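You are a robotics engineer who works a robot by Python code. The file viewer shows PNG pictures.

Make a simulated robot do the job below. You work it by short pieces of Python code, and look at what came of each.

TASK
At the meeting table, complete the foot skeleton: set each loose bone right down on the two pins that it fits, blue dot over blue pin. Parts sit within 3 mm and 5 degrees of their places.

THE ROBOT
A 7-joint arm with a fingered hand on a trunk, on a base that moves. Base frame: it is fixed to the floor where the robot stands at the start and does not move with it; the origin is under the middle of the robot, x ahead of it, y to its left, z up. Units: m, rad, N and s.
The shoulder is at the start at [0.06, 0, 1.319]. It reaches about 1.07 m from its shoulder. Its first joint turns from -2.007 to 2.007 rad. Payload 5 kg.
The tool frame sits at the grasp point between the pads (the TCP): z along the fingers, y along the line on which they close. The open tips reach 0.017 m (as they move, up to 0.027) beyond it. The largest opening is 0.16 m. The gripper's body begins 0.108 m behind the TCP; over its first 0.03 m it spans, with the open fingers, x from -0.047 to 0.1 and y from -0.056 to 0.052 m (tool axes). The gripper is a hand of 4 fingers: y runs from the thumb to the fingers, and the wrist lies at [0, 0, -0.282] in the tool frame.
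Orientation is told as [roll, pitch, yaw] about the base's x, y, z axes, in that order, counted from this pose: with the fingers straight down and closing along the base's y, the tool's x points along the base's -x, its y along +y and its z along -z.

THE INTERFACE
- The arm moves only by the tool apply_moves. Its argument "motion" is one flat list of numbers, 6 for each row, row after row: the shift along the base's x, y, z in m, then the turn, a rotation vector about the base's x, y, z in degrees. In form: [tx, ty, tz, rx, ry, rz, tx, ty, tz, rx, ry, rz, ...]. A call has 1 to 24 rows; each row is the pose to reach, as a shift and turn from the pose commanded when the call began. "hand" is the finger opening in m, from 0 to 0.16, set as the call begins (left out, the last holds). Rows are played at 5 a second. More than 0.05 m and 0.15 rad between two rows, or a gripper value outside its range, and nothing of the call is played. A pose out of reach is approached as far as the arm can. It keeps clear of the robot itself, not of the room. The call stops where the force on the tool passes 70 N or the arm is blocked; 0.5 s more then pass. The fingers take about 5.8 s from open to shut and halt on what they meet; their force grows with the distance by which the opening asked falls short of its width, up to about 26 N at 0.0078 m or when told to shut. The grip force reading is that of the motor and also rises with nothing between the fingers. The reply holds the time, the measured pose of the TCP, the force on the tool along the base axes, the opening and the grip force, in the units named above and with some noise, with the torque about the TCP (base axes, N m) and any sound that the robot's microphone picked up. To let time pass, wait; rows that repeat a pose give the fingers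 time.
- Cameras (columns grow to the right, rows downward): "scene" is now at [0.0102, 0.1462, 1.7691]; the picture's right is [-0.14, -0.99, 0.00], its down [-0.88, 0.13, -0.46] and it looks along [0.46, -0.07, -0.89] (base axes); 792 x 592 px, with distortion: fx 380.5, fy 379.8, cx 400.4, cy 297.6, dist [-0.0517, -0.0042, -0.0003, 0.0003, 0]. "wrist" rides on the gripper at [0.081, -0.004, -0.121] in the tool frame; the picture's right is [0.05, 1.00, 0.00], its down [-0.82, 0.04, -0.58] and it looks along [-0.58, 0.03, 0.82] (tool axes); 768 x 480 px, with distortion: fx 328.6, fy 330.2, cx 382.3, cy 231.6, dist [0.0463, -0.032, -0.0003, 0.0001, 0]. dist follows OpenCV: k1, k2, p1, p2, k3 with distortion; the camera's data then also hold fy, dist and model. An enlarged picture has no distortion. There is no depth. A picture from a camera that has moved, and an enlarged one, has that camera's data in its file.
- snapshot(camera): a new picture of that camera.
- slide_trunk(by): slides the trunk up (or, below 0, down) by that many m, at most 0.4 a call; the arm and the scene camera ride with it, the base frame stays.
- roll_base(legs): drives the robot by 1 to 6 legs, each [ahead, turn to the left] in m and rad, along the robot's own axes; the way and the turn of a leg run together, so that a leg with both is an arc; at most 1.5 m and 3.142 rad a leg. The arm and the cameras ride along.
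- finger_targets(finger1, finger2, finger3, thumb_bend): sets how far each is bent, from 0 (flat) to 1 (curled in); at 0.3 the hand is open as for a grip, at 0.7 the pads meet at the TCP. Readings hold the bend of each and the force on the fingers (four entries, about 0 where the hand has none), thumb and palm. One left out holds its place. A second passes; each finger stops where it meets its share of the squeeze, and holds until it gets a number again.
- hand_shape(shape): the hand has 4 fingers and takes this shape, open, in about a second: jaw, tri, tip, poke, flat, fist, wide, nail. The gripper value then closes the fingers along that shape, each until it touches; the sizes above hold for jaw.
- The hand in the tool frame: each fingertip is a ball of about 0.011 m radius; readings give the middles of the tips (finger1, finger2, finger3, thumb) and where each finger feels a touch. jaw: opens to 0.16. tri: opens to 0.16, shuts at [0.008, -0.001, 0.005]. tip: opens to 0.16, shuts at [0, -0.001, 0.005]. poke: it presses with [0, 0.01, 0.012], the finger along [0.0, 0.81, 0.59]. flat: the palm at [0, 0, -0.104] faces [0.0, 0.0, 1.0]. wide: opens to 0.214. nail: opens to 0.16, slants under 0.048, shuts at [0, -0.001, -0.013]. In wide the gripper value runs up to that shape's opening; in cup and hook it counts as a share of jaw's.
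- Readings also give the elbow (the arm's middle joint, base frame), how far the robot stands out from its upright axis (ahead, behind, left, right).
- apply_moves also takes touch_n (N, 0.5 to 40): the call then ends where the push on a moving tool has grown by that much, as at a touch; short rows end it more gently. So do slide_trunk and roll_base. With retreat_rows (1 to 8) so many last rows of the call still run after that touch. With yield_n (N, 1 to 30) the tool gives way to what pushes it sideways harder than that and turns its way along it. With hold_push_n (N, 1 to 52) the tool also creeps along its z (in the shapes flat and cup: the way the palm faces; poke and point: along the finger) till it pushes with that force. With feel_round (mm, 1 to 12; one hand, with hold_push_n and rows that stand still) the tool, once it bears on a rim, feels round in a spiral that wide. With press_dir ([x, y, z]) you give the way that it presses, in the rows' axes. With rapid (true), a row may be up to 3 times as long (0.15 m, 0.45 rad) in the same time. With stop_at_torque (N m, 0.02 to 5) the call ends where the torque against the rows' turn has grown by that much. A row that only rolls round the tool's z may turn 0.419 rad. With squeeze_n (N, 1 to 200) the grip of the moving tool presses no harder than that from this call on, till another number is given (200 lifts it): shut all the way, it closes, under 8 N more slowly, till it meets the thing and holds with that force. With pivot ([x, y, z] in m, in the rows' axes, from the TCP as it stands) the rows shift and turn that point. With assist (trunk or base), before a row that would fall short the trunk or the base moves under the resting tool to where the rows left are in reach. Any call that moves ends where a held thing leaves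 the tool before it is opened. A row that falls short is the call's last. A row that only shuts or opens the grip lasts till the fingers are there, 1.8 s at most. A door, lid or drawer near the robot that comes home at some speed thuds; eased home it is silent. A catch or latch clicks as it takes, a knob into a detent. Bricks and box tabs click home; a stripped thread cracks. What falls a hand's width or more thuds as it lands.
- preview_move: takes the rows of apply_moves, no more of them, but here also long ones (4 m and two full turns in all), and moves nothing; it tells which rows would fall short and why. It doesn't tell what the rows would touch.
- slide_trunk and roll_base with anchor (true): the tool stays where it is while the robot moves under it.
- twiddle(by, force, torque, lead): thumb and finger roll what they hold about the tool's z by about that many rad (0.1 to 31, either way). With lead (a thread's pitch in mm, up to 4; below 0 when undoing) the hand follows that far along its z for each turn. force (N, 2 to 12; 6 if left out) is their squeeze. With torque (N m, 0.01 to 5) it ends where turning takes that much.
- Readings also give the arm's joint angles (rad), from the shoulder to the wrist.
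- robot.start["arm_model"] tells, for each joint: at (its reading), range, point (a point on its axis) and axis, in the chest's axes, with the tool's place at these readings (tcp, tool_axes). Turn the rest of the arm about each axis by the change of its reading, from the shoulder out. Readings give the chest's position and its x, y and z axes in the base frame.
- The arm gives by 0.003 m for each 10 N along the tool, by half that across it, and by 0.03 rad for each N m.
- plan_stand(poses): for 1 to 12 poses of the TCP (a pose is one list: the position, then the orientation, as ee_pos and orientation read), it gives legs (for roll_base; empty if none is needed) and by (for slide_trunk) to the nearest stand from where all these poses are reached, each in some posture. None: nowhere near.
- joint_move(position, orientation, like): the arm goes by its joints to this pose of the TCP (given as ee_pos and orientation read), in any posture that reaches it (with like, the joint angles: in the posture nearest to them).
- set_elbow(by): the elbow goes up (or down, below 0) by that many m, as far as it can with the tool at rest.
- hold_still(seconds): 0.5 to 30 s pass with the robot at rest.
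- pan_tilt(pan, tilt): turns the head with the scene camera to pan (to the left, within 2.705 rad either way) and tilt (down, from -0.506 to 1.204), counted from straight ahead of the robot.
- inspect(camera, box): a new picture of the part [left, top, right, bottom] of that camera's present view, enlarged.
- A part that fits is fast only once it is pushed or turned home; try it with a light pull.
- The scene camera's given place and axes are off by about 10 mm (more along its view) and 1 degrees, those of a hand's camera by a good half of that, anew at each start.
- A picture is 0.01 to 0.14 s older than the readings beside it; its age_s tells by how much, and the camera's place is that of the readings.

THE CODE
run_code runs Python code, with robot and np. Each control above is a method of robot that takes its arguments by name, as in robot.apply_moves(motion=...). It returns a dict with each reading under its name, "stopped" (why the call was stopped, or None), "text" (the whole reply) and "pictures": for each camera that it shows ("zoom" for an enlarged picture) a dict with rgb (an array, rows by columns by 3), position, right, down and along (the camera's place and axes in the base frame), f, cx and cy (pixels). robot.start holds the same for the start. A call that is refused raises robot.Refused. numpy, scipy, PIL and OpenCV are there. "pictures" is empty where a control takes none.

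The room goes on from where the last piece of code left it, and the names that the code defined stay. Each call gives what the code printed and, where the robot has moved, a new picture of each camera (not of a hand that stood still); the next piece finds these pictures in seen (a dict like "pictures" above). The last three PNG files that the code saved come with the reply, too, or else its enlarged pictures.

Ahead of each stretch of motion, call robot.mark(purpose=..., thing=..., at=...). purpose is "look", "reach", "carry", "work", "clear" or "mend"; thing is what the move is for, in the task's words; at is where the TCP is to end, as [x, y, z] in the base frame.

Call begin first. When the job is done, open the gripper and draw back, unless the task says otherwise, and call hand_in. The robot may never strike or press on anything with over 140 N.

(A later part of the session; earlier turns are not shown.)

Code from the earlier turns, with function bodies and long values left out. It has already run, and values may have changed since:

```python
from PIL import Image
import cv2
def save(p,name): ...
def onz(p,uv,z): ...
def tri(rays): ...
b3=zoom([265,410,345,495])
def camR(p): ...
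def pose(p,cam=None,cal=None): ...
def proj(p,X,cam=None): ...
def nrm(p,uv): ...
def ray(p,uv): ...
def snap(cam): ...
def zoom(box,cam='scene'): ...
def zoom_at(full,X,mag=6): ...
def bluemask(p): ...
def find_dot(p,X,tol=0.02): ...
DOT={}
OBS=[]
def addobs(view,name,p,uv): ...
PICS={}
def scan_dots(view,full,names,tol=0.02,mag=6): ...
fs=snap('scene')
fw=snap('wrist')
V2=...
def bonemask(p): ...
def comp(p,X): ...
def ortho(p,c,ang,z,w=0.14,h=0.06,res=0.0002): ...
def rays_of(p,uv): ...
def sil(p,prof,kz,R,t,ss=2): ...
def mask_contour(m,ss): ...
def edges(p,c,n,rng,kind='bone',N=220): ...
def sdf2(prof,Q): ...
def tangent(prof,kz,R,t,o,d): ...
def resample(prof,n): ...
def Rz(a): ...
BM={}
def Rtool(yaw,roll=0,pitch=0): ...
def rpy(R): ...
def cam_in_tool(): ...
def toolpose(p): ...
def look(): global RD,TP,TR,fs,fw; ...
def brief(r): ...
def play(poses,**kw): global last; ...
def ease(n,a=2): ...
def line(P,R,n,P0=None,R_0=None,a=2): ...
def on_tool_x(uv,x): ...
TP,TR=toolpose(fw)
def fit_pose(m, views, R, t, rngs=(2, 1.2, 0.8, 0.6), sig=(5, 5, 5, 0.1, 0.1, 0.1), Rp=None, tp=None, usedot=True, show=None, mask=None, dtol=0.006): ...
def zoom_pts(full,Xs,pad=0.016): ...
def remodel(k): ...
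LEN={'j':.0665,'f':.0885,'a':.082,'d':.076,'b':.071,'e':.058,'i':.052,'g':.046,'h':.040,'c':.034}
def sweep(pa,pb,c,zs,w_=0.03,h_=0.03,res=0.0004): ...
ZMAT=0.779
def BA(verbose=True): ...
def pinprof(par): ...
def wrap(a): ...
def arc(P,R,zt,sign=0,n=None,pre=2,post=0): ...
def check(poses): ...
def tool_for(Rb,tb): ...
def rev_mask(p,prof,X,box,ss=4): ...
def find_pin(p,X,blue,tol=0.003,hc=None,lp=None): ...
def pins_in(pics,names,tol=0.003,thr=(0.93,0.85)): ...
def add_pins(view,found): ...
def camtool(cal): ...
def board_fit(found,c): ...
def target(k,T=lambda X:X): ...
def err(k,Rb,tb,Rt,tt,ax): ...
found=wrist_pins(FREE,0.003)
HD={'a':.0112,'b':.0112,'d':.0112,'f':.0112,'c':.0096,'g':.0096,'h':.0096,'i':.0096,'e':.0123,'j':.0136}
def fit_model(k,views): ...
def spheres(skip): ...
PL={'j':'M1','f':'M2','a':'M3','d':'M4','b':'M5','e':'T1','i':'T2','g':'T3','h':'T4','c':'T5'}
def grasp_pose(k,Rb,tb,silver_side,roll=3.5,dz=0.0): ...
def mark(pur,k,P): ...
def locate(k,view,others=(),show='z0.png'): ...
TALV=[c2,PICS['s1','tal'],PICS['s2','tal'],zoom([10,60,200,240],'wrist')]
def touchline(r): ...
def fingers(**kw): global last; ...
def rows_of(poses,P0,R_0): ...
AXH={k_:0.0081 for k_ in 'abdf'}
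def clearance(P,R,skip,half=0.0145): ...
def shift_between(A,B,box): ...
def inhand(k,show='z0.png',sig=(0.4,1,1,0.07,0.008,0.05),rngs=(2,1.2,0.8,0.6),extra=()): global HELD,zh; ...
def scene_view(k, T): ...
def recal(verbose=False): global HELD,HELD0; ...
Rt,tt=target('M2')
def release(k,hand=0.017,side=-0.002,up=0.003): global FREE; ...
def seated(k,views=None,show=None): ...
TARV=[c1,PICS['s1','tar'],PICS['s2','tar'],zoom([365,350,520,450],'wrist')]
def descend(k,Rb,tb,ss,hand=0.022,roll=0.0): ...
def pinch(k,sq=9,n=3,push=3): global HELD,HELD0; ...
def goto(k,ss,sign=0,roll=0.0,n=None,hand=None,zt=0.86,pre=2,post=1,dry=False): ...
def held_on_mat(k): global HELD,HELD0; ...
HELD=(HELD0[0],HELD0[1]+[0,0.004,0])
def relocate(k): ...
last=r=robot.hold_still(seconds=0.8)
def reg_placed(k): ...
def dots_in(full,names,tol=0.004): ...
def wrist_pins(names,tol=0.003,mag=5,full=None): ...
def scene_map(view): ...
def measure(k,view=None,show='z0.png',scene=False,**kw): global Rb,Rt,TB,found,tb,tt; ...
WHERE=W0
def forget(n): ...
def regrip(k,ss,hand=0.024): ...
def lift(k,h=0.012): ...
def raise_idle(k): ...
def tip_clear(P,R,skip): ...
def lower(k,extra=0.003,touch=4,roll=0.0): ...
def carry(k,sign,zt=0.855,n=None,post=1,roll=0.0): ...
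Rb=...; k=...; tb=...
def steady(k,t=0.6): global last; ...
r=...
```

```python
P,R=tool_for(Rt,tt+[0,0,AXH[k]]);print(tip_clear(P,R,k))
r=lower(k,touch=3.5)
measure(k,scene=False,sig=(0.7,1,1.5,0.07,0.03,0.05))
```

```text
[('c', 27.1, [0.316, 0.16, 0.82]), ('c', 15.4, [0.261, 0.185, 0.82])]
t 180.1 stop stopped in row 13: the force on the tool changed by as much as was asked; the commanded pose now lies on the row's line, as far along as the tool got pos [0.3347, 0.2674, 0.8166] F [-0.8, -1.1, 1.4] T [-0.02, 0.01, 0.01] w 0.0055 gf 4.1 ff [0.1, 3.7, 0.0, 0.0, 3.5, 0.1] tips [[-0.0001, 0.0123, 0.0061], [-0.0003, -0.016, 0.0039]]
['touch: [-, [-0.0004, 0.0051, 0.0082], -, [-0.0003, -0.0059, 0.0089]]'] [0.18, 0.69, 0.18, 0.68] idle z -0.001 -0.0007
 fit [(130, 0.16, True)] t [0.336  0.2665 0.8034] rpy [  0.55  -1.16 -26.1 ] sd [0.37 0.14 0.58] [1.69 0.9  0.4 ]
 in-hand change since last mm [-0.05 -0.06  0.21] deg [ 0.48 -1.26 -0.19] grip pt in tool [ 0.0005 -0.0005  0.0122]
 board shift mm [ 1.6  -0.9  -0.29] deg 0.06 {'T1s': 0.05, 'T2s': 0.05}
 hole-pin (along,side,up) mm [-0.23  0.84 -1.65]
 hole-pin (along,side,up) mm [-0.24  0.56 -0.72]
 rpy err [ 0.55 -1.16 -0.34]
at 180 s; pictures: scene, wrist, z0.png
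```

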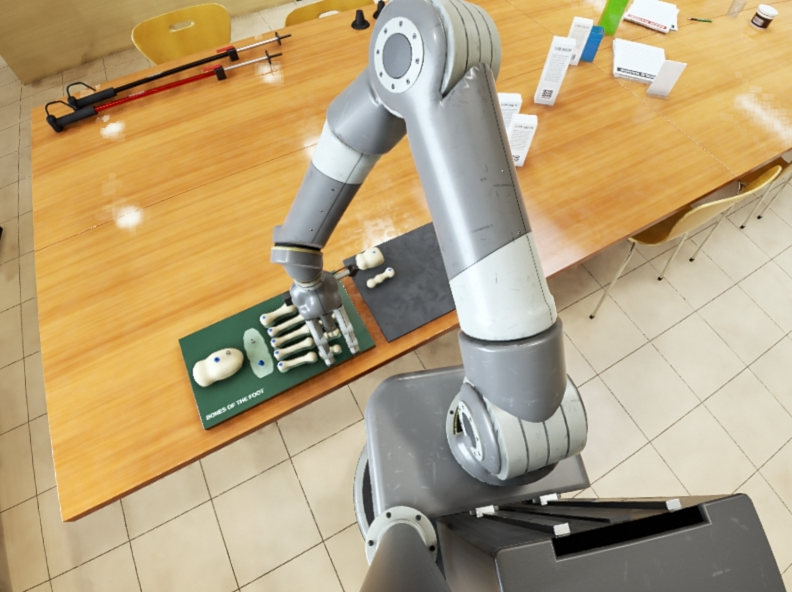

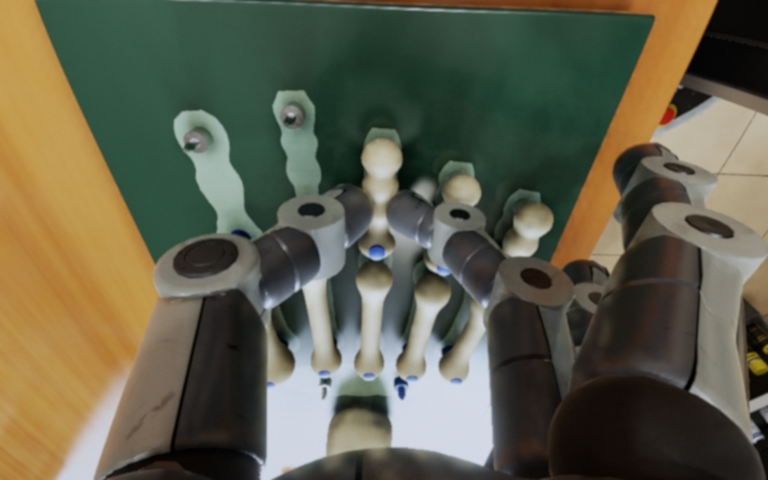

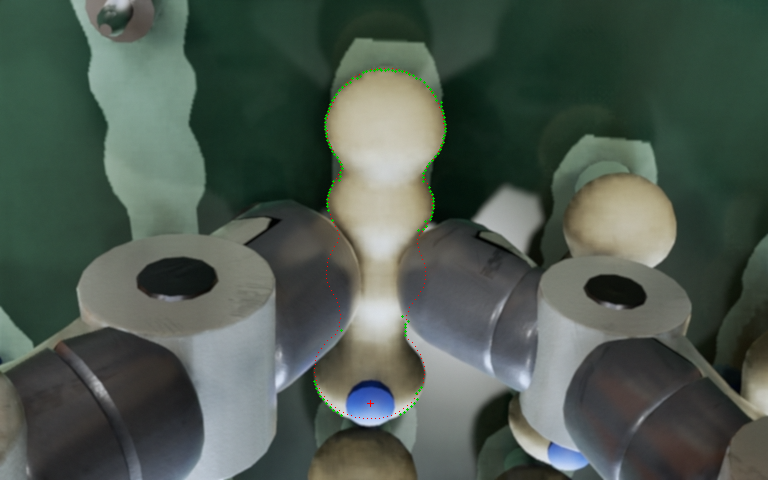

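```python
r=release(k,hand=0.019,side=-0.001,up=0.002)
if max(r['finger forces'])<1.5 and r['gripper_width']>0.0135:
    k='i'
    P,R=grasp_pose(k,*WHERE[k],False,roll=0);pp=arc(P+[0,0,0.026],R,0.85,0,pre=3,post=1)
    if 'every row is in reach' in check(pp+[(P+[0,0,0.01],R),(P-[0,0,0.004],R)]) and goto(k,False,pre=3,zt=0.85):
        reg_placed('g');scene_map('s21')
        Rb,tb=locate(k,'w21',['e'])
        seated('g',show='z1.png')
```

```text
t 181.9 stop None pos [0.3339, 0.2673, 0.8177] F [-0.3, 0.8, -0.2] T [0.0, 0.0, -0.02] w 0.0194 gf 0.0 ff [0.0, 0.0, 0.0, 0.0, 0.1, 0.0] tips [[0.0, 0.0199, 0.0053], [-0.0002, -0.0216, 0.0045]]
[] [0.02, 0.65, 0.02, 0.65] idle z -0.015 -0.0147
rows 20 max step 0.037 0.013
every row is in reach
fingertips at the last pose, as now bent (base frame): [[0.676, -0.041, 0.809], [0.71, 0.061, 0.788], [0.627, -0.007, 0.808], [0.734, 0.096, 0.79]]
{}
rows 18 max step 0.037 0.013
every row is in reach
fingertips at the last pose, as now bent (base frame): [[0.676, -0.041, 0.839], [0.71, 0.061, 0.818], [0.627, -0.007, 0.838], [0.734, 0.096, 0.82]]
t 185.9 stop None pos [0.7216, 0.0759, 0.8243] F [0.4, -0.1, -0.3] T [-0.02, 0.03, -0.05] w 0.0194 gf 0.1 ff [0.1, 0.0, 0.0, 0.0, 0.1, 0.1] tips [[0.0, 0.0199, 0.0053], [-0.0002, -0.0216, 0.0045]]
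[0.913, 0.948, 0.763, 1.951, -1.267, 0.824, -3.005] [0.02, 0.65, 0.01, 0.65]
s21 ['T1b', 'T1s', 'T2b', 'T2s', 'TARb', 'Pj', 'Pf', 'Pa', 'Pd', 'Pc', 'Ph', 'Pg']
w21 i (array([375.6416, 225.4739]), array([8.4, 8.6])) True
w21 e (array([375.5666, 234.1365]), array([6.4, 9. ])) True
scene [-1.92 12.59 -8.98  6.34  3.52  0.89] [0.96 0.97 0.83 0.96 0.94 0.74]
wrist [ 0.74  3.15 -6.09  0.35  0.59 -5.82] [0.23 0.36 0.43 0.86 0.82 0.72] rms 0.053 gap res [ 0.8432 -0.1176] cam in tool [ 0.0822 -0.003  -0.1275]
i t [0.7427 0.0633 0.7867] rpy [  0.    0.  145.3] kz 1.00 dot [0.  0.  9.6] med 0.09
 fit [(223, 0.07, True)] t [0.744  0.0633 0.7871] rpy [  0.05  -0.2  145.57] sd [0.22 0.11 0.49] [0.85 0.23 0.21]
 scene pins 3 [-0.12  0.23  0.08] [0.01 0.01 0.  ]
 fit [(237, 0.09, True)] t [0.3139 0.2766 0.8055] rpy [  0.38   0.25 -25.74] sd [0.19 0.38 0.93] [1.9  1.14 0.49]
 hole-pin (along,side,up) mm [0.1  0.07 0.64]
 hole-pin (along,side,up) mm [0.1  0.13 0.44]
 rpy err [0.38 0.25 0.07]
at 186 s; pictures: scene, wrist, z0.png, z1.png
```

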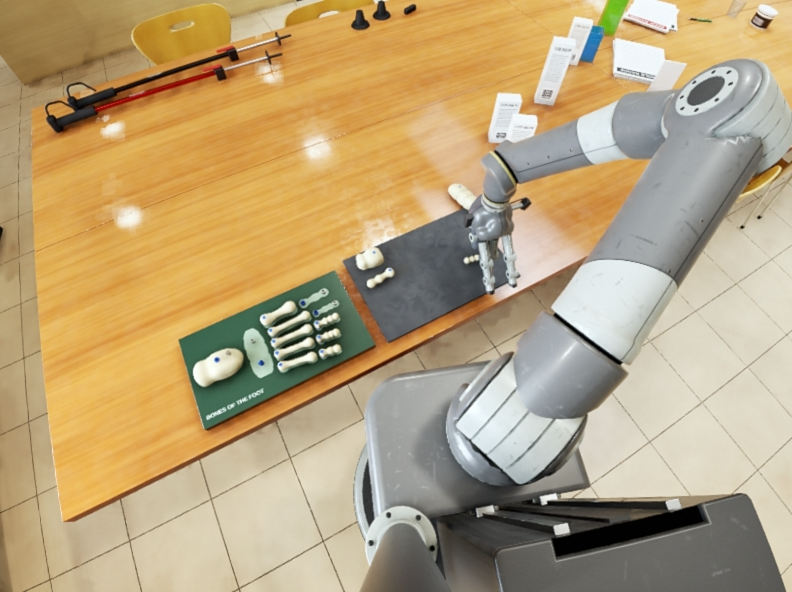

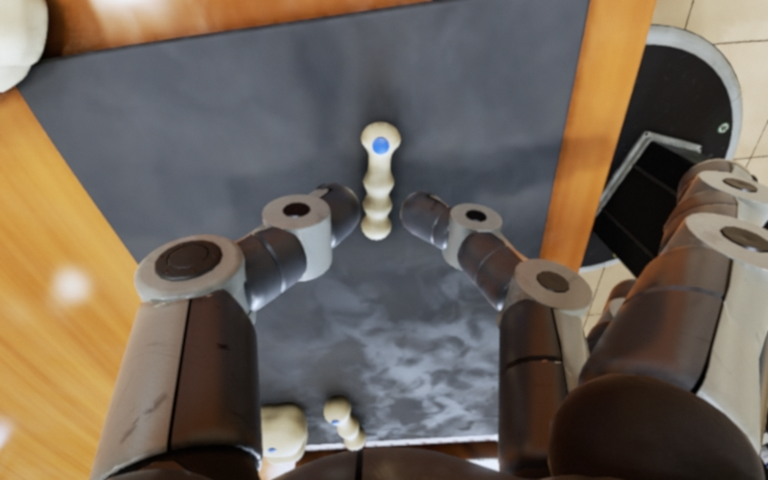

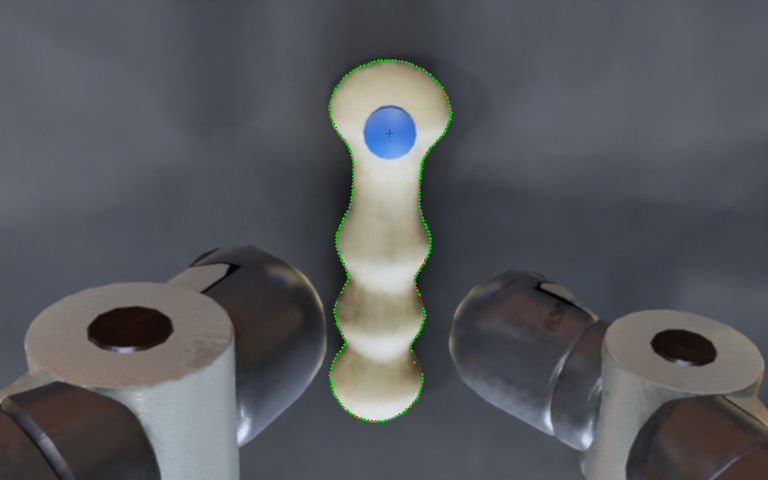

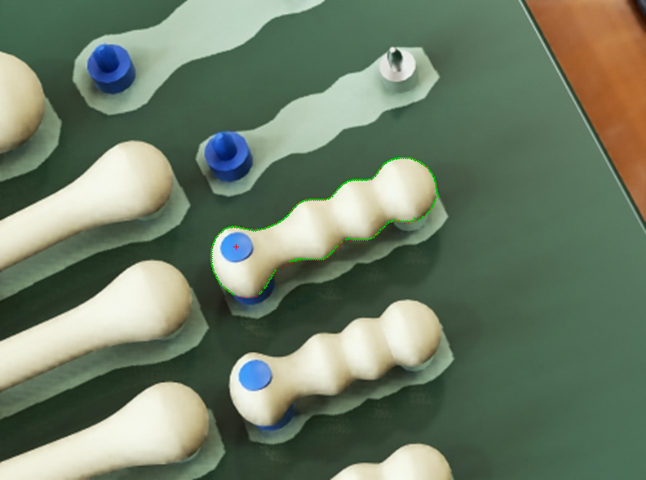

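```python
OBS[:]=[o for o in OBS if not(o['view']=='w21' and o['name']=='e')]
if descend(k,Rb,tb,False,hand=0.019) and pinch(k,sq=4) and lift(k,0.016):
    r=carry(k,-1,zt=0.855,n=22)
    if r and r['stopped'] is None: measure(k,'w22',scene=True)
```

```text
t 188.5 stop stopped in row 10: the force on the tool changed by as much as was asked; the commanded pose now lies on the row's line, as far along as the tool got pos [0.7208, 0.0788, 0.7981] F [0.3, 0.2, 0.6] T [0.03, 0.03, 0.0] w 0.0199 gf 0.1 ff [0.1, 0.0, 0.1, 0.0, 0.4, 0.0] tips [[0.0, 0.0199, 0.0053], [-0.0002, -0.0216, 0.0045]]
['touch: [-, -, -, [-0.0061, -0.0259, 0.0192]]'] [0.02, 0.65, 0.01, 0.65] idle z -0.015 -0.0149
 fit [(184, 0.08, True)] t [0.7437 0.0632 0.787 ] rpy [ -0.    -0.24 145.58] sd [0.23 0.11 0.46] [0.89 0.23 0.23]
grip point in tool [ 0.0019 -0.      0.0102]
t 190.8 stop None pos [0.7198, 0.079, 0.7967] F [0.4, 0.4, 3.1] T [0.03, 0.01, 0.02] w 0.0069 gf 4.2 ff [0.0, 4.0, 0.0, 0.0, 6.1, 0.0] tips [[-0.0003, 0.0121, 0.006], [-0.0007, -0.0154, 0.0049]]
['touch: [-, [0.0002, 0.004, 0.0091], -, [-0.001, -0.0102, 0.012]]'] [0.16, 0.69, 0.17, 0.68] idle z -0.0023 -0.0016
[0.05, 0.28, 2.76]
 fit [(154, 0.07, True)] t [0.7446 0.0628 0.7871] rpy [ -0.2   -0.22 145.63] sd [0.21 0.12 0.43] [0.91 0.22 0.24]
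grip point in tool [ 0.0016 -0.0009  0.0105]
t 191.8 stop None pos [0.7198, 0.0776, 0.8132] F [0.8, -0.4, -0.3] T [0.01, -0.01, -0.02] w 0.0068 gf 3.7 ff [0.0, 3.5, 0.1, 0.0, 3.3, 0.0] tips [[0.0001, 0.0133, 0.0061], [-0.0007, -0.0154, 0.0049]]
['touch: [-, [0.0001, 0.0036, 0.0089], -, [0.0, -0.0062, 0.0079]]'] [0.16, 0.69, 0.17, 0.68] idle z -0.0023 -0.0016
 fit [(161, 0.08, True)] t [0.7208 0.0791 0.8015] rpy [ -1.86  -0.91 145.66] sd [0.22 0.09 0.42] [0.9  0.29 0.22]
 in-hand change since last mm [-0.02  0.05 -0.15] deg [-1.52 -0.23  0.03] grip pt in tool [ 0.0017 -0.0008  0.0107]
rows 23 max step 0.029 0.141
every row is in reach
fingertips at the last pose, as now bent (base frame): [[0.378, 0.405, 0.838], [0.369, 0.307, 0.827], [0.433, 0.382, 0.837], [0.358, 0.281, 0.828]]
t 196.6 stop None pos [0.3642, 0.2953, 0.834] F [-0.8, 0.8, 0.8] T [0.0, 0.01, -0.04] w 0.0068 gf 4.1 ff [0.0, 3.4, 0.1, 0.1, 3.4, 0.1] tips [[0.0001, 0.0133, 0.0061], [-0.0007, -0.0154, 0.0049]]
['touch: [-, [-0.0008, 0.0039, 0.0089], -, [0.0002, -0.0059, 0.0078]]'] [0.16, 0.69, 0.18, 0.68] idle z -0.0023 -0.0021
 board shift mm [-0.58 -0.22  0.77] deg 0.08 {'T1b': 0.03, 'Ph': 0.83, 'Pg': 0.7}
 fit [(153, 0.08, True)] t [0.3621 0.2958 0.8225] rpy [ -0.19   0.5  -22.23] sd [0.24 0.09 0.46] [0.9  0.31 0.22]
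 in-hand change since last mm [-0.11  0.01  0.01] deg [-0.06 -0.06 -0.05] grip pt in tool [ 0.0018 -0.0008  0.0107]
 board shift mm [-0.58 -0.22  0.77] deg 0.08 {'T1b': 0.03, 'Ph': 0.83, 'Pg': 0.7}
 hole-pin (along,side,up) mm [ 1.5  -0.02 17.07]
 hole-pin (along,side,up) mm [ 1.5   0.09 16.62]
 rpy err [-0.19  0.5   0.12]
 scene pins 1 [-0.42  0.4   0.12] [0. 0. 0.]
 fit [(151, 0.08, True), (123, 0.12, True)] t [0.3622 0.2958 0.8224] rpy [ -0.13   0.44 -22.23] sd [0.14 0.08 0.26] [0.87 0.27 0.21]
 in-hand change since last mm [ 0.06  0.01 -0.07] deg [ 0.06 -0.05  0.  ] grip pt in tool [ 0.0017 -0.0008  0.0107]
 hole-pin (along,side,up) mm [ 1.56 -0.01 16.98]
 hole-pin (along,side,up) mm [ 1.56  0.1  16.58]
 rpy err [-0.13  0.44  0.12]
at 197 s; pictures: scene, wrist, z0.png
```

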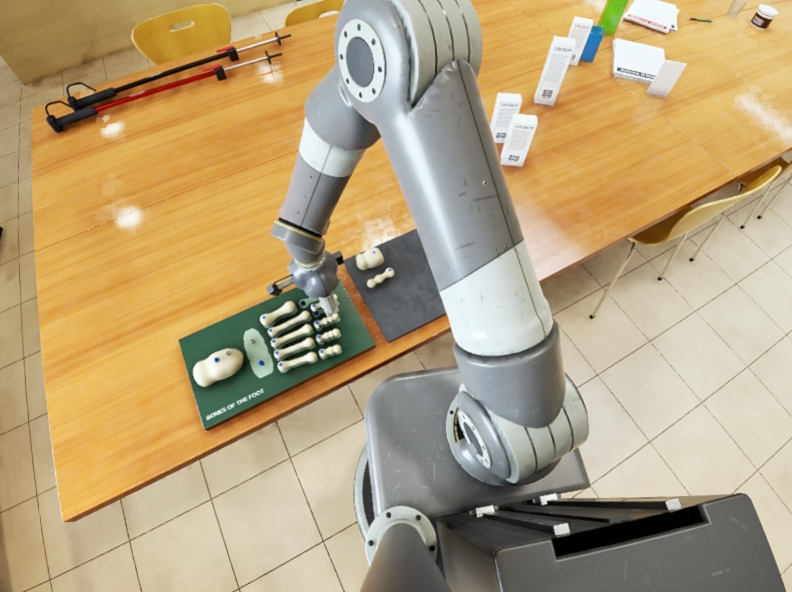

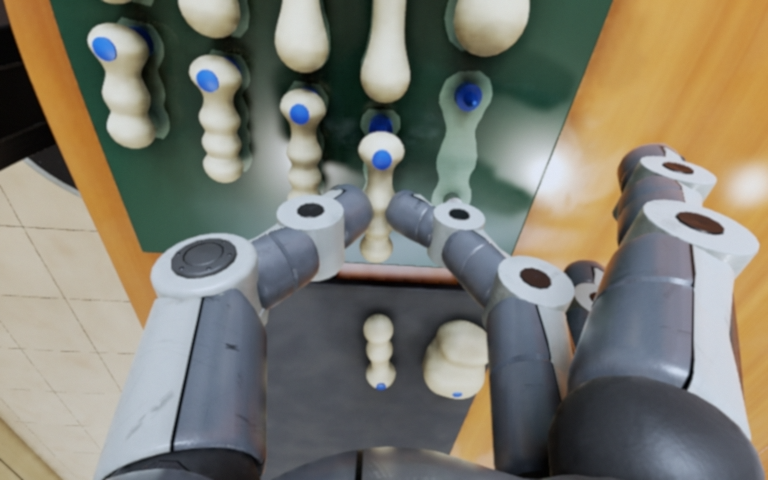

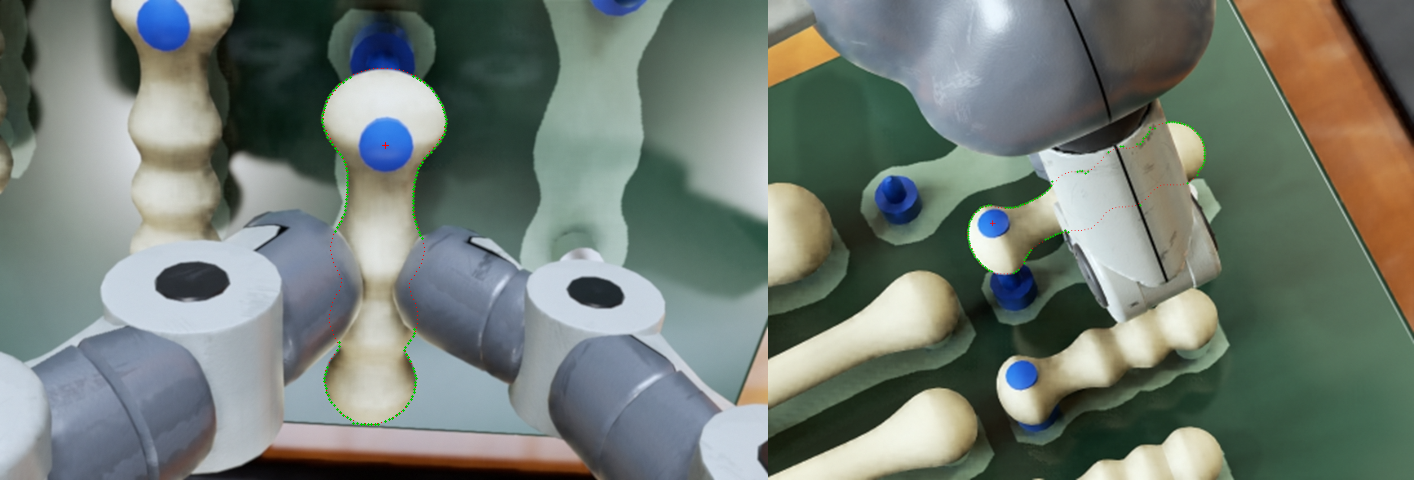

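```python
TALV.append(zoom([400,305,528,410],'wrist'))
zc=zoom_at(fw,DOT['Pc'],6);fc=find_dot(zc,DOT['Pc'],0.004);print(fc)
for n,v in found.items(): addobs('w22',n,v[0],v[1])
addobs('w22','Pc',zc,fc[0]);scene_map('s22');recal()
for k_ in 'jfadbchg':
    R_,t_=target(PL[k_]);print(k_,'dot rel. pin',np.round((DOT['P'+k_]-t_)@R_*1000,1),'on mat',round((DOT[k_][2]-ZMAT)*1000,1))
measure(k,scene=True,show=None)
r=lower(k,touch=3.5)
measure(k,scene=True,sig=(0.7,1,1.5,0.07,0.03,0.05))
```

```text
None
Traceback (most recent call last):
  File "code74", line 5, in <module>
    addobs('w22','Pc',zc,fc[0]);scene_map('s22');recal()
                         ~~^^^
TypeError: 'NoneType' object is not subscriptable
at 197 s; pictures: 949_zoom.png, 950_zoom.png
```

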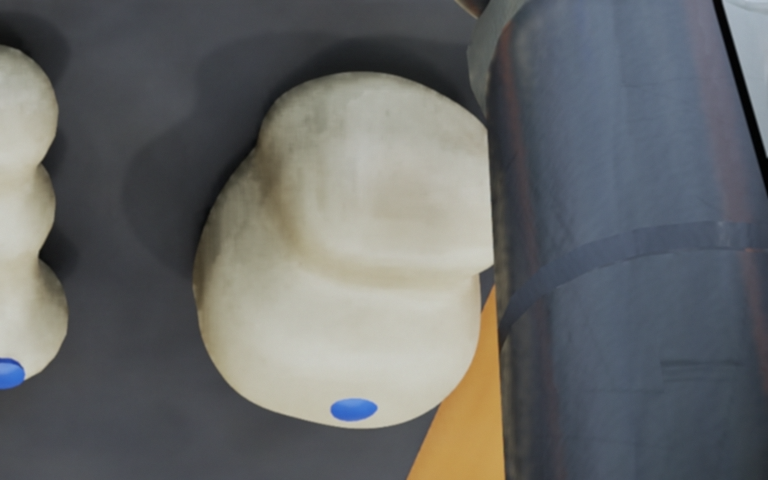

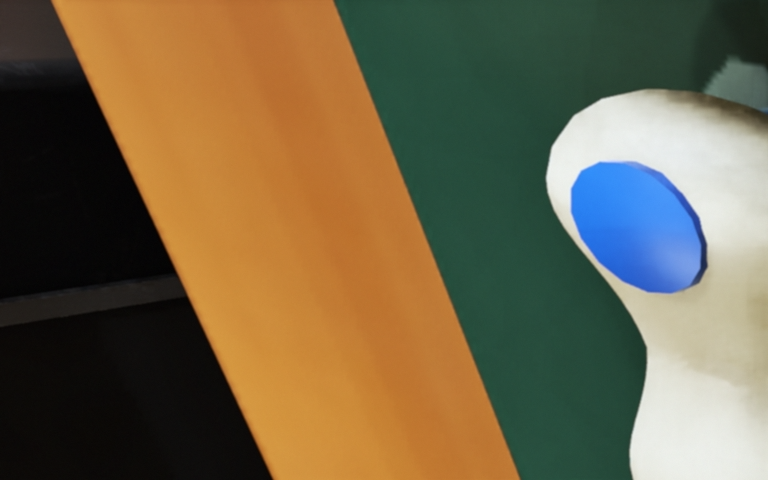

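```python
print(DOT['Pc'],DOT['Pb'])
for k_ in 'cbhg': DOT['P'+k_]=target(PL[k_])[1]+[0,0,AXH[k_]+HD[k_]]
zc=zoom_at(fw,DOT['Pc'],6);fc=find_dot(zc,DOT['Pc'],0.004);print(fc)
addobs('w22','Pc',zc,fc[0]);scene_map('s22');recal()
def dot_report(ks):
    for k_ in ks:
        R_,t_=target(PL[k_]);print(k_,'dot rel. pin',np.round((DOT['P'+k_]-t_)@R_*1000,1),'on mat',round((DOT[k_][2]-ZMAT)*1000,1))
dot_report('jfachg')
measure(k,scene=True,show=None)
```

```text
[0.2647 0.2109 0.833 ] [0.1866 0.2666 0.8256]
(array([398.3066, 254.3556]), array([8.3, 8.9]))
s22 ['T1b', 'TARb', 'TARs', 'Pj', 'Pf', 'Pa', 'Pd', 'Pb', 'Pc', 'Ph', 'Pg']
scene [-1.91 12.65 -8.89  6.44  3.47  0.88] [0.95 0.97 0.83 0.95 0.93 0.73]
wrist [ 0.73  3.29 -6.19  0.66  0.62 -5.62] [0.23 0.37 0.44 0.91 0.83 0.72] rms 0.052 gap res [ 0.8465 -0.1195] cam in tool [ 0.0822 -0.003  -0.1277]
j dot rel. pin [ 0.2  0.7 23.8] on mat 25.6
f dot rel. pin [-0.1  0.7 17.9] on mat 19.0
a dot rel. pin [-0.2  0.6 18. ] on mat 18.8
c dot rel. pin [ 0.4 -0.1 16.6] on mat 17.2
h dot rel. pin [-0.2  0.3 16.4] on mat 17.2
g dot rel. pin [ 0.3  0.4 16.2] on mat 16.9
 fit [(151, 0.08, True)] t [0.3621 0.2958 0.8227] rpy [ -0.18   0.51 -22.24] sd [0.25 0.09 0.46] [0.9  0.31 0.23]
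 in-hand change since last mm [-0.09 -0.01  0.13] deg [-0.05  0.05 -0.  ] grip pt in tool [ 0.0018 -0.0008  0.0105]
 board shift mm [-0.3  -0.01 -0.14] deg 0.03 {'T1b': 0.01, 'Pc': 0.01, 'Ph': 0.01, 'Pg': 0.0}
 hole-pin (along,side,up) mm [ 1.31 -0.29 18.06]
 hole-pin (along,side,up) mm [ 1.31 -0.15 17.6 ]
 rpy err [-0.18  0.51  0.15]
 scene pins 1 [-0.35  0.11 -0.02] [0. 0. 0.]
 fit [(146, 0.08, True), (121, 0.14, True)] t [0.3624 0.2958 0.8222] rpy [ -0.16   0.38 -22.24] sd [0.14 0.09 0.27] [0.89 0.27 0.23]
 in-hand change since last mm [ 0.26  0.02 -0.46] deg [ 0.02 -0.13 -0.  ] grip pt in tool [ 0.0015 -0.0008  0.0109]
 hole-pin (along,side,up) mm [ 1.58 -0.26 17.54]
 hole-pin (along,side,up) mm [ 1.58 -0.12 17.19]
 rpy err [-0.16  0.38  0.15]
at 197 s; pictures: 974_zoom.png, 975_zoom.png, 976_zoom.png
```

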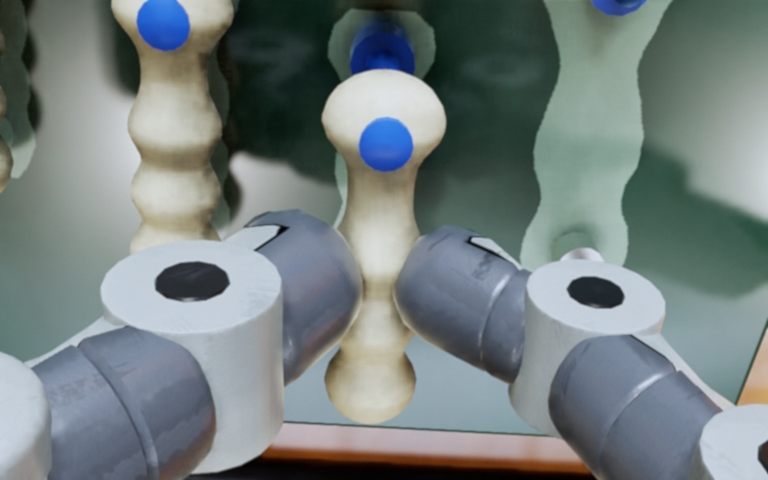

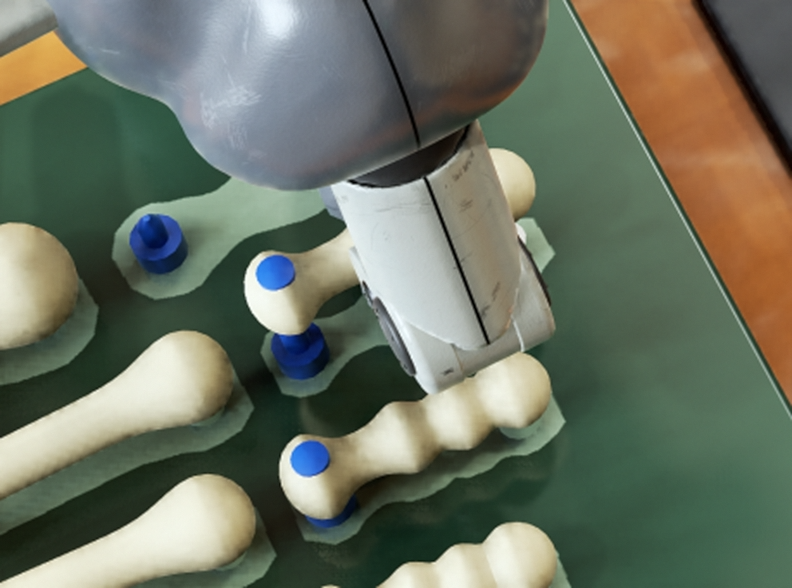

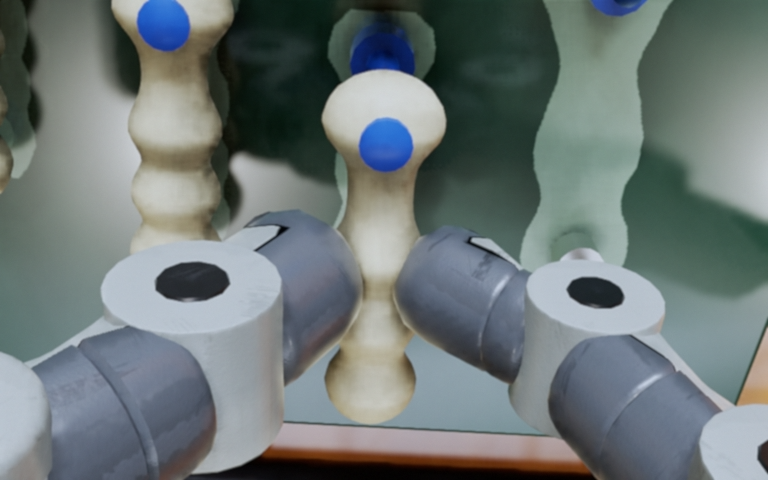

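```python
r=lower(k,touch=3.5)
measure(k,scene=True,sig=(0.7,1,1.5,0.07,0.03,0.05))
ztar=zoom_pts(fs,[DOT['tar'],DOT['tar']+[-0.03,-0.08,-0.01]],0.04);save(ztar,'z1.png');save(PICS['w1','tar'],'z2.png')
```

```text
t 200.0 stop stopped in row 14: the force on the tool changed by as much as was asked; the commanded pose now lies on the row's line, as far along as the tool got pos [0.3638, 0.2964, 0.8161] F [0.0, -0.9, 1.2] T [0.02, 0.0, 0.0] w 0.0068 gf 3.6 ff [0.0, 4.2, 0.1, 0.1, 4.4, 0.0] tips [[0.0002, 0.0115, 0.0056], [-0.0007, -0.0154, 0.0049]]
['touch: [-, [0.0004, 0.005, 0.0086], -, [-0.0003, -0.0062, 0.0081]]'] [0.16, 0.69, 0.18, 0.68] idle z -0.0023 -0.0021
 fit [(136, 0.08, True)] t [0.36   0.2969 0.8048] rpy [  0.23  -0.47 -22.72] sd [0.36 0.1  0.65] [0.96 0.45 0.25]
 in-hand change since last mm [-0.02 -0.01  0.51] deg [ 0.14 -0.18 -0.  ] grip pt in tool [ 0.0016 -0.0008  0.0104]
 board shift mm [-1.27  0.26 -0.42] deg -0.07 {'T1b': 0.03, 'Pc': 0.01, 'Ph': 0.01, 'Pg': 0.01}
 hole-pin (along,side,up) mm [0.08 0.22 0.08]
 hole-pin (along,side,up) mm [0.08 0.01 0.51]
 rpy err [ 0.23 -0.47 -0.23]
 scene pins 1 [-1.32  0.27 -0.17] [0. 0. 0.]
 fit [(144, 0.08, True), (102, 0.17, True)] t [0.3601 0.2968 0.8046] rpy [  0.22  -0.56 -22.75] sd [0.16 0.09 0.28] [0.91 0.33 0.23]
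 in-hand change since last mm [ 0.15  0.   -0.22] deg [-0.01 -0.09 -0.03] grip pt in tool [ 0.0014 -0.0008  0.0106]
 hole-pin (along,side,up) mm [ 0.24  0.24 -0.19]
 hole-pin (along,side,up) mm [0.24 0.   0.33]
 rpy err [ 0.22 -0.56 -0.26]
at 200 s; pictures: scene, wrist, z0.png, z1.png, z2.png
```

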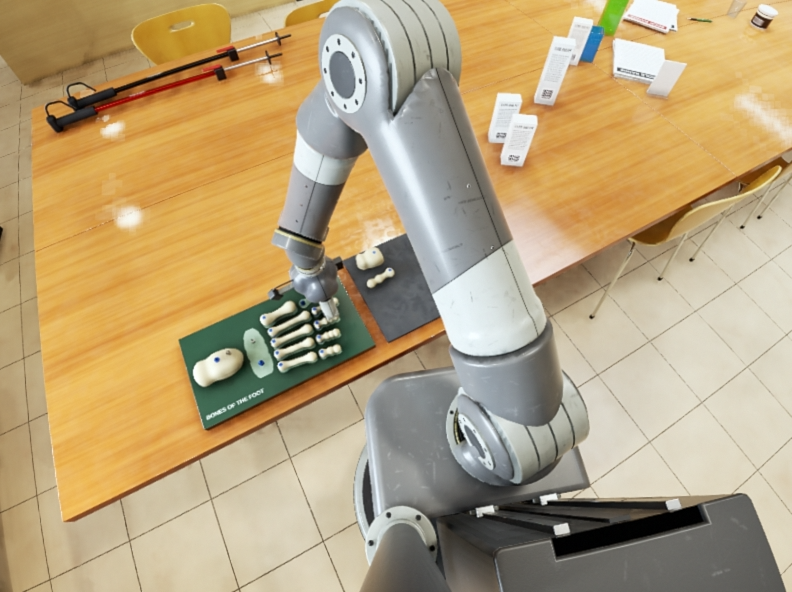

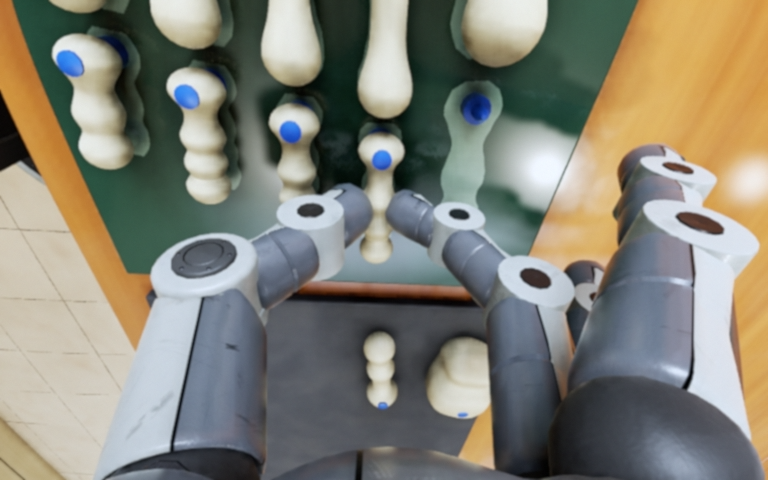

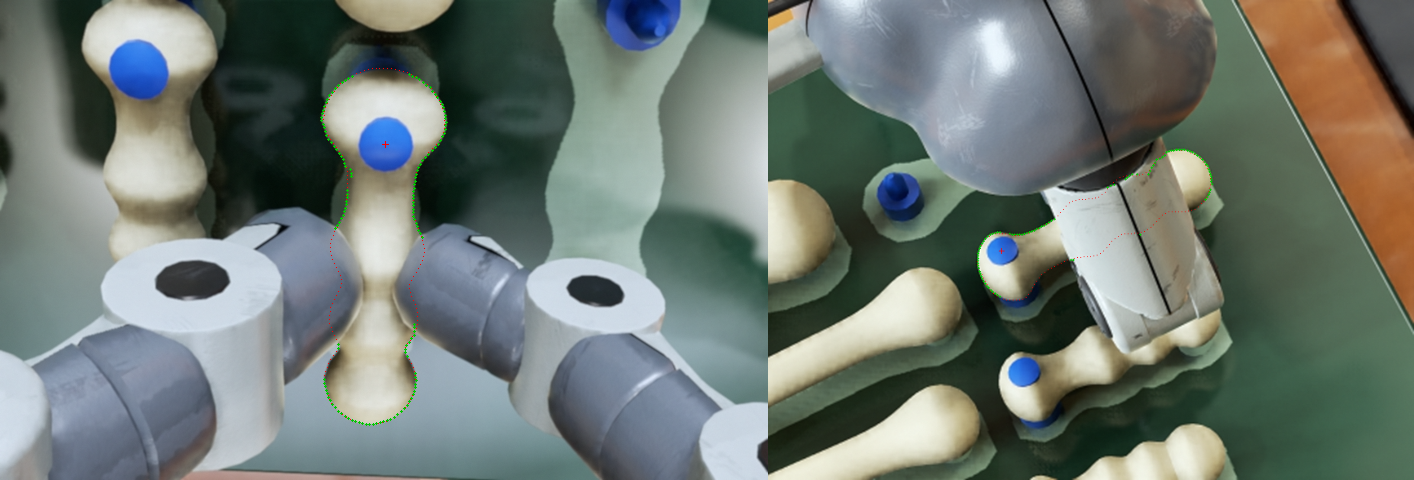

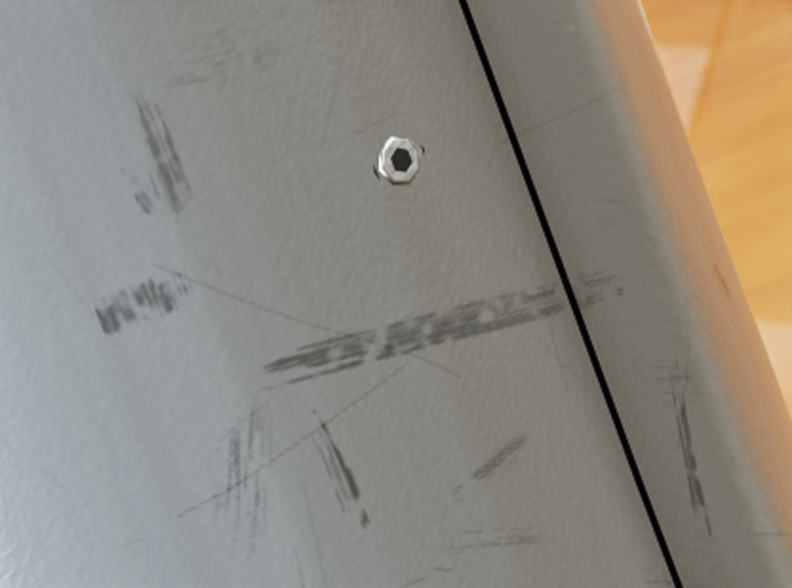

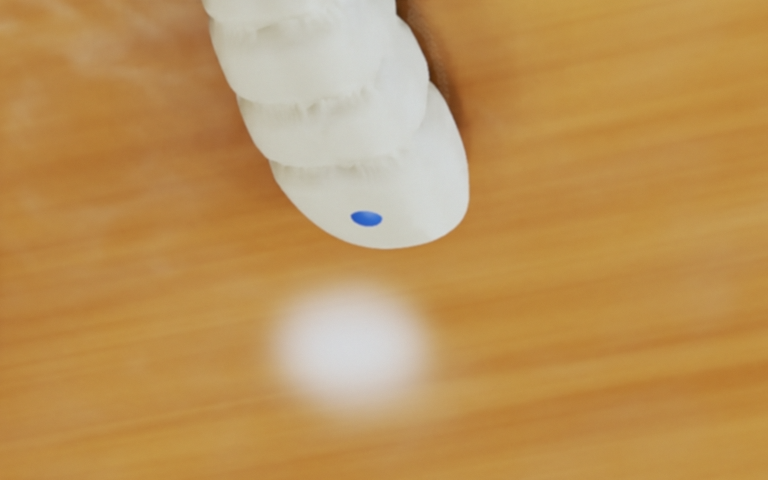

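```python
print(DOT['tar'],DOT['tal'])
ims=[cv2.resize(p['rgb'],(792,588)) for p in TARV[:3]]
Image.fromarray(np.hstack(ims[1:3])).save('z0.png')
R_,t_=target('TAR');ang=np.arctan2(R_[1,0],R_[0,0])
zb=sweep(b3,V2['d2'],t_+R_[:,0]*0.031+R_[:,1]*0.024*-1,np.arange(0.785,0.80,0.0002),0.03,0.03,0.0002);print('board z',zb,t_)
ZB=zb[0]
def grid(im,w_,h_,res,s0=0):
    im=im.copy()
    for s_ in np.arange(-0.2,0.2,0.01):
        x=int(round((s_-s0+w_/2)/res));y=int(round((h_/2-s_)/res))
        if 0<=x<im.shape[1]: im[::4,x]=[255,0,0];cv2.putText(im,'%d'%round(s_*1000),(x+2,12),0,0.4,(255,0,0))
        if 0<=y<im.shape[0]: im[y,::4]=[255,0,0];cv2.putText(im,'%d'%round(s_*1000),(2,y-2),0,0.4,(255,0,0))
    return im
Image.fromarray(grid(ortho(V2['d2'],t_+R_[:,0]*0.031,ang,ZB,0.17,0.13,0.0002),0.17,0.13,0.0002,0.031)).save('z1.png')
```

```text
[0.8974 0.2468 0.8059] [0.5545 0.2955 0.8152]
board z (np.float64(0.7881999999999997), np.float64(0.989896529499588)) [0.1639 0.3192 0.7983]
at 200 s; pictures: z0.png, z1.png
```

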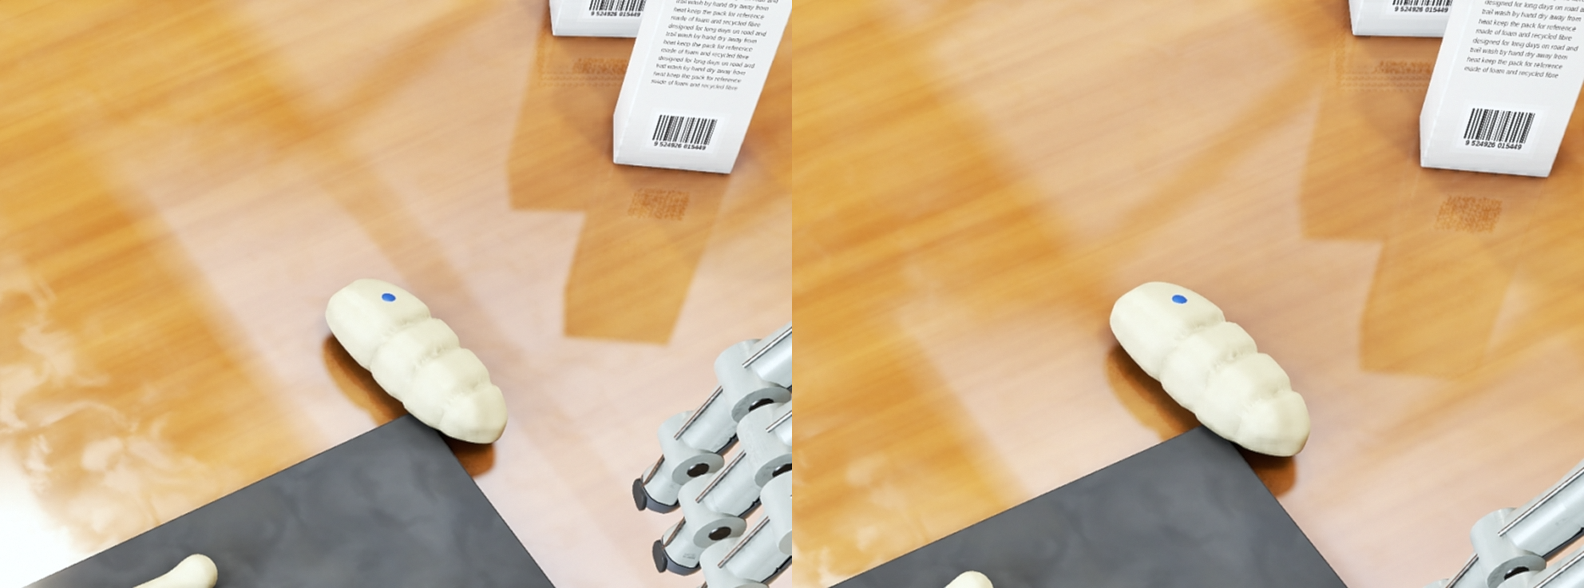

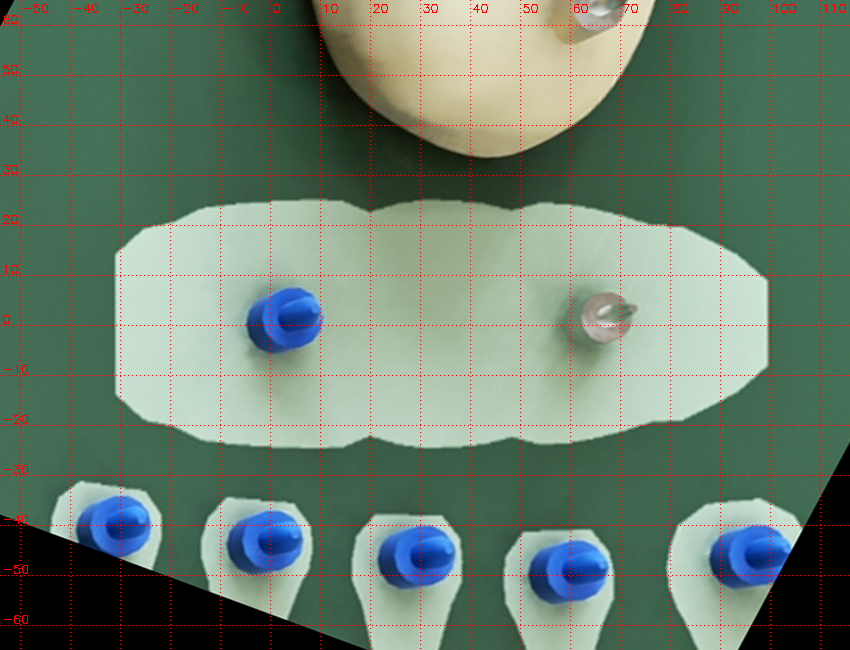

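```python
r=release(k,hand=0.018,side=0.0015,up=0.002)
print('boxes',onz(fs,(515,165),0.772))
if max(r['finger forces'])<1.5 and r['gripper_width']>0.0135:
    r=play([(TP+[0,0,z_],TR) for z_ in (0.005,0.013,0.02)])
    k='tar';a_=np.radians(-106.5);G=DOT['tar']+0.034*np.array([np.cos(a_),np.sin(a_),0]);P=np.r_[G[:2],0.85];R=Rtool(-16.5)
    poses=arc(P,R,0.87,0,pre=0,post=1,n=22)
    if 'every row is in reach' in check(poses+[(P-[0,0,0.055],R)]):
        mark('reach',k,P-[0,0,0.053]);r=play(poses,hand=0.156,squeeze_n=10);print(r['joint angles'],r['bend'])
        reg_placed('i');seated('i')
        ztar=zoom_pts(fw,[G+0.066*np.array([np.cos(a_),np.sin(a_),0])*s_-[0,0,0.012] for s_ in (-1,1)],0.02);save(ztar,'z0.png')
```

```text
t 201.7 stop None pos [0.3628, 0.2982, 0.817] F [0.2, 0.3, 0.5] T [0.05, 0.0, 0.0] w 0.0173 gf 0.1 ff [0.0, 0.0, 0.0, 0.0, 0.0, 0.1] tips [[0.0002, 0.0194, 0.0064], [0.0003, -0.0218, 0.0045]]
[] [0.01, 0.66, 0.02, 0.65] idle z -0.0158 -0.0149
boxes [1.1175 0.1707 0.772 ]
t 202.8 stop None pos [0.3619, 0.2973, 0.8366] F [-0.7, -0.6, 0.1] T [-0.01, 0.03, -0.01] w 0.0173 gf 0.1 ff [0.0, 0.0, 0.1, 0.0, 0.0, 0.1] tips [[0.0002, 0.0194, 0.0064], [0.0003, -0.0218, 0.0045]]
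rows 24 max step 0.055 0.006
every row is in reach
fingertips at the last pose, as now bent (base frame): [[0.896, 0.342, 0.81], [0.895, 0.233, 0.789], [0.953, 0.326, 0.81], [0.883, 0.194, 0.791]]
t 207.8 stop None pos [0.8896, 0.2151, 0.8502] F [-0.2, 0.8, 0.4] T [0.01, 0.0, 0.04] w 0.1546 gf 0.1 ff [0.1, 0.0, 0.0, 0.0, 0.1, 0.0] tips [[-0.0005, 0.0889, 0.0062], [0.0002, -0.0912, 0.0037]]
[0.424, 1.152, 0.387, 1.059, -0.749, 1.182, -0.838] [0.01, 0.31, 0.01, 0.32]
 scene pins 2 [-0.1   0.09  0.02] [0.03 0.03 0.01]
 fit [(202, 0.13, True)] t [0.3372 0.3065 0.8053] rpy [  0.33  -0.3  -22.47] sd [0.2  0.39 0.87] [1.95 1.07 0.5 ]
 hole-pin (along,side,up) mm [0.04 0.05 0.36]
 hole-pin (along,side,up) mm [ 0.04 -0.01  0.63]
 rpy err [ 0.33 -0.3  -0.06]
at 208 s; pictures: scene, wrist, z0.png
```

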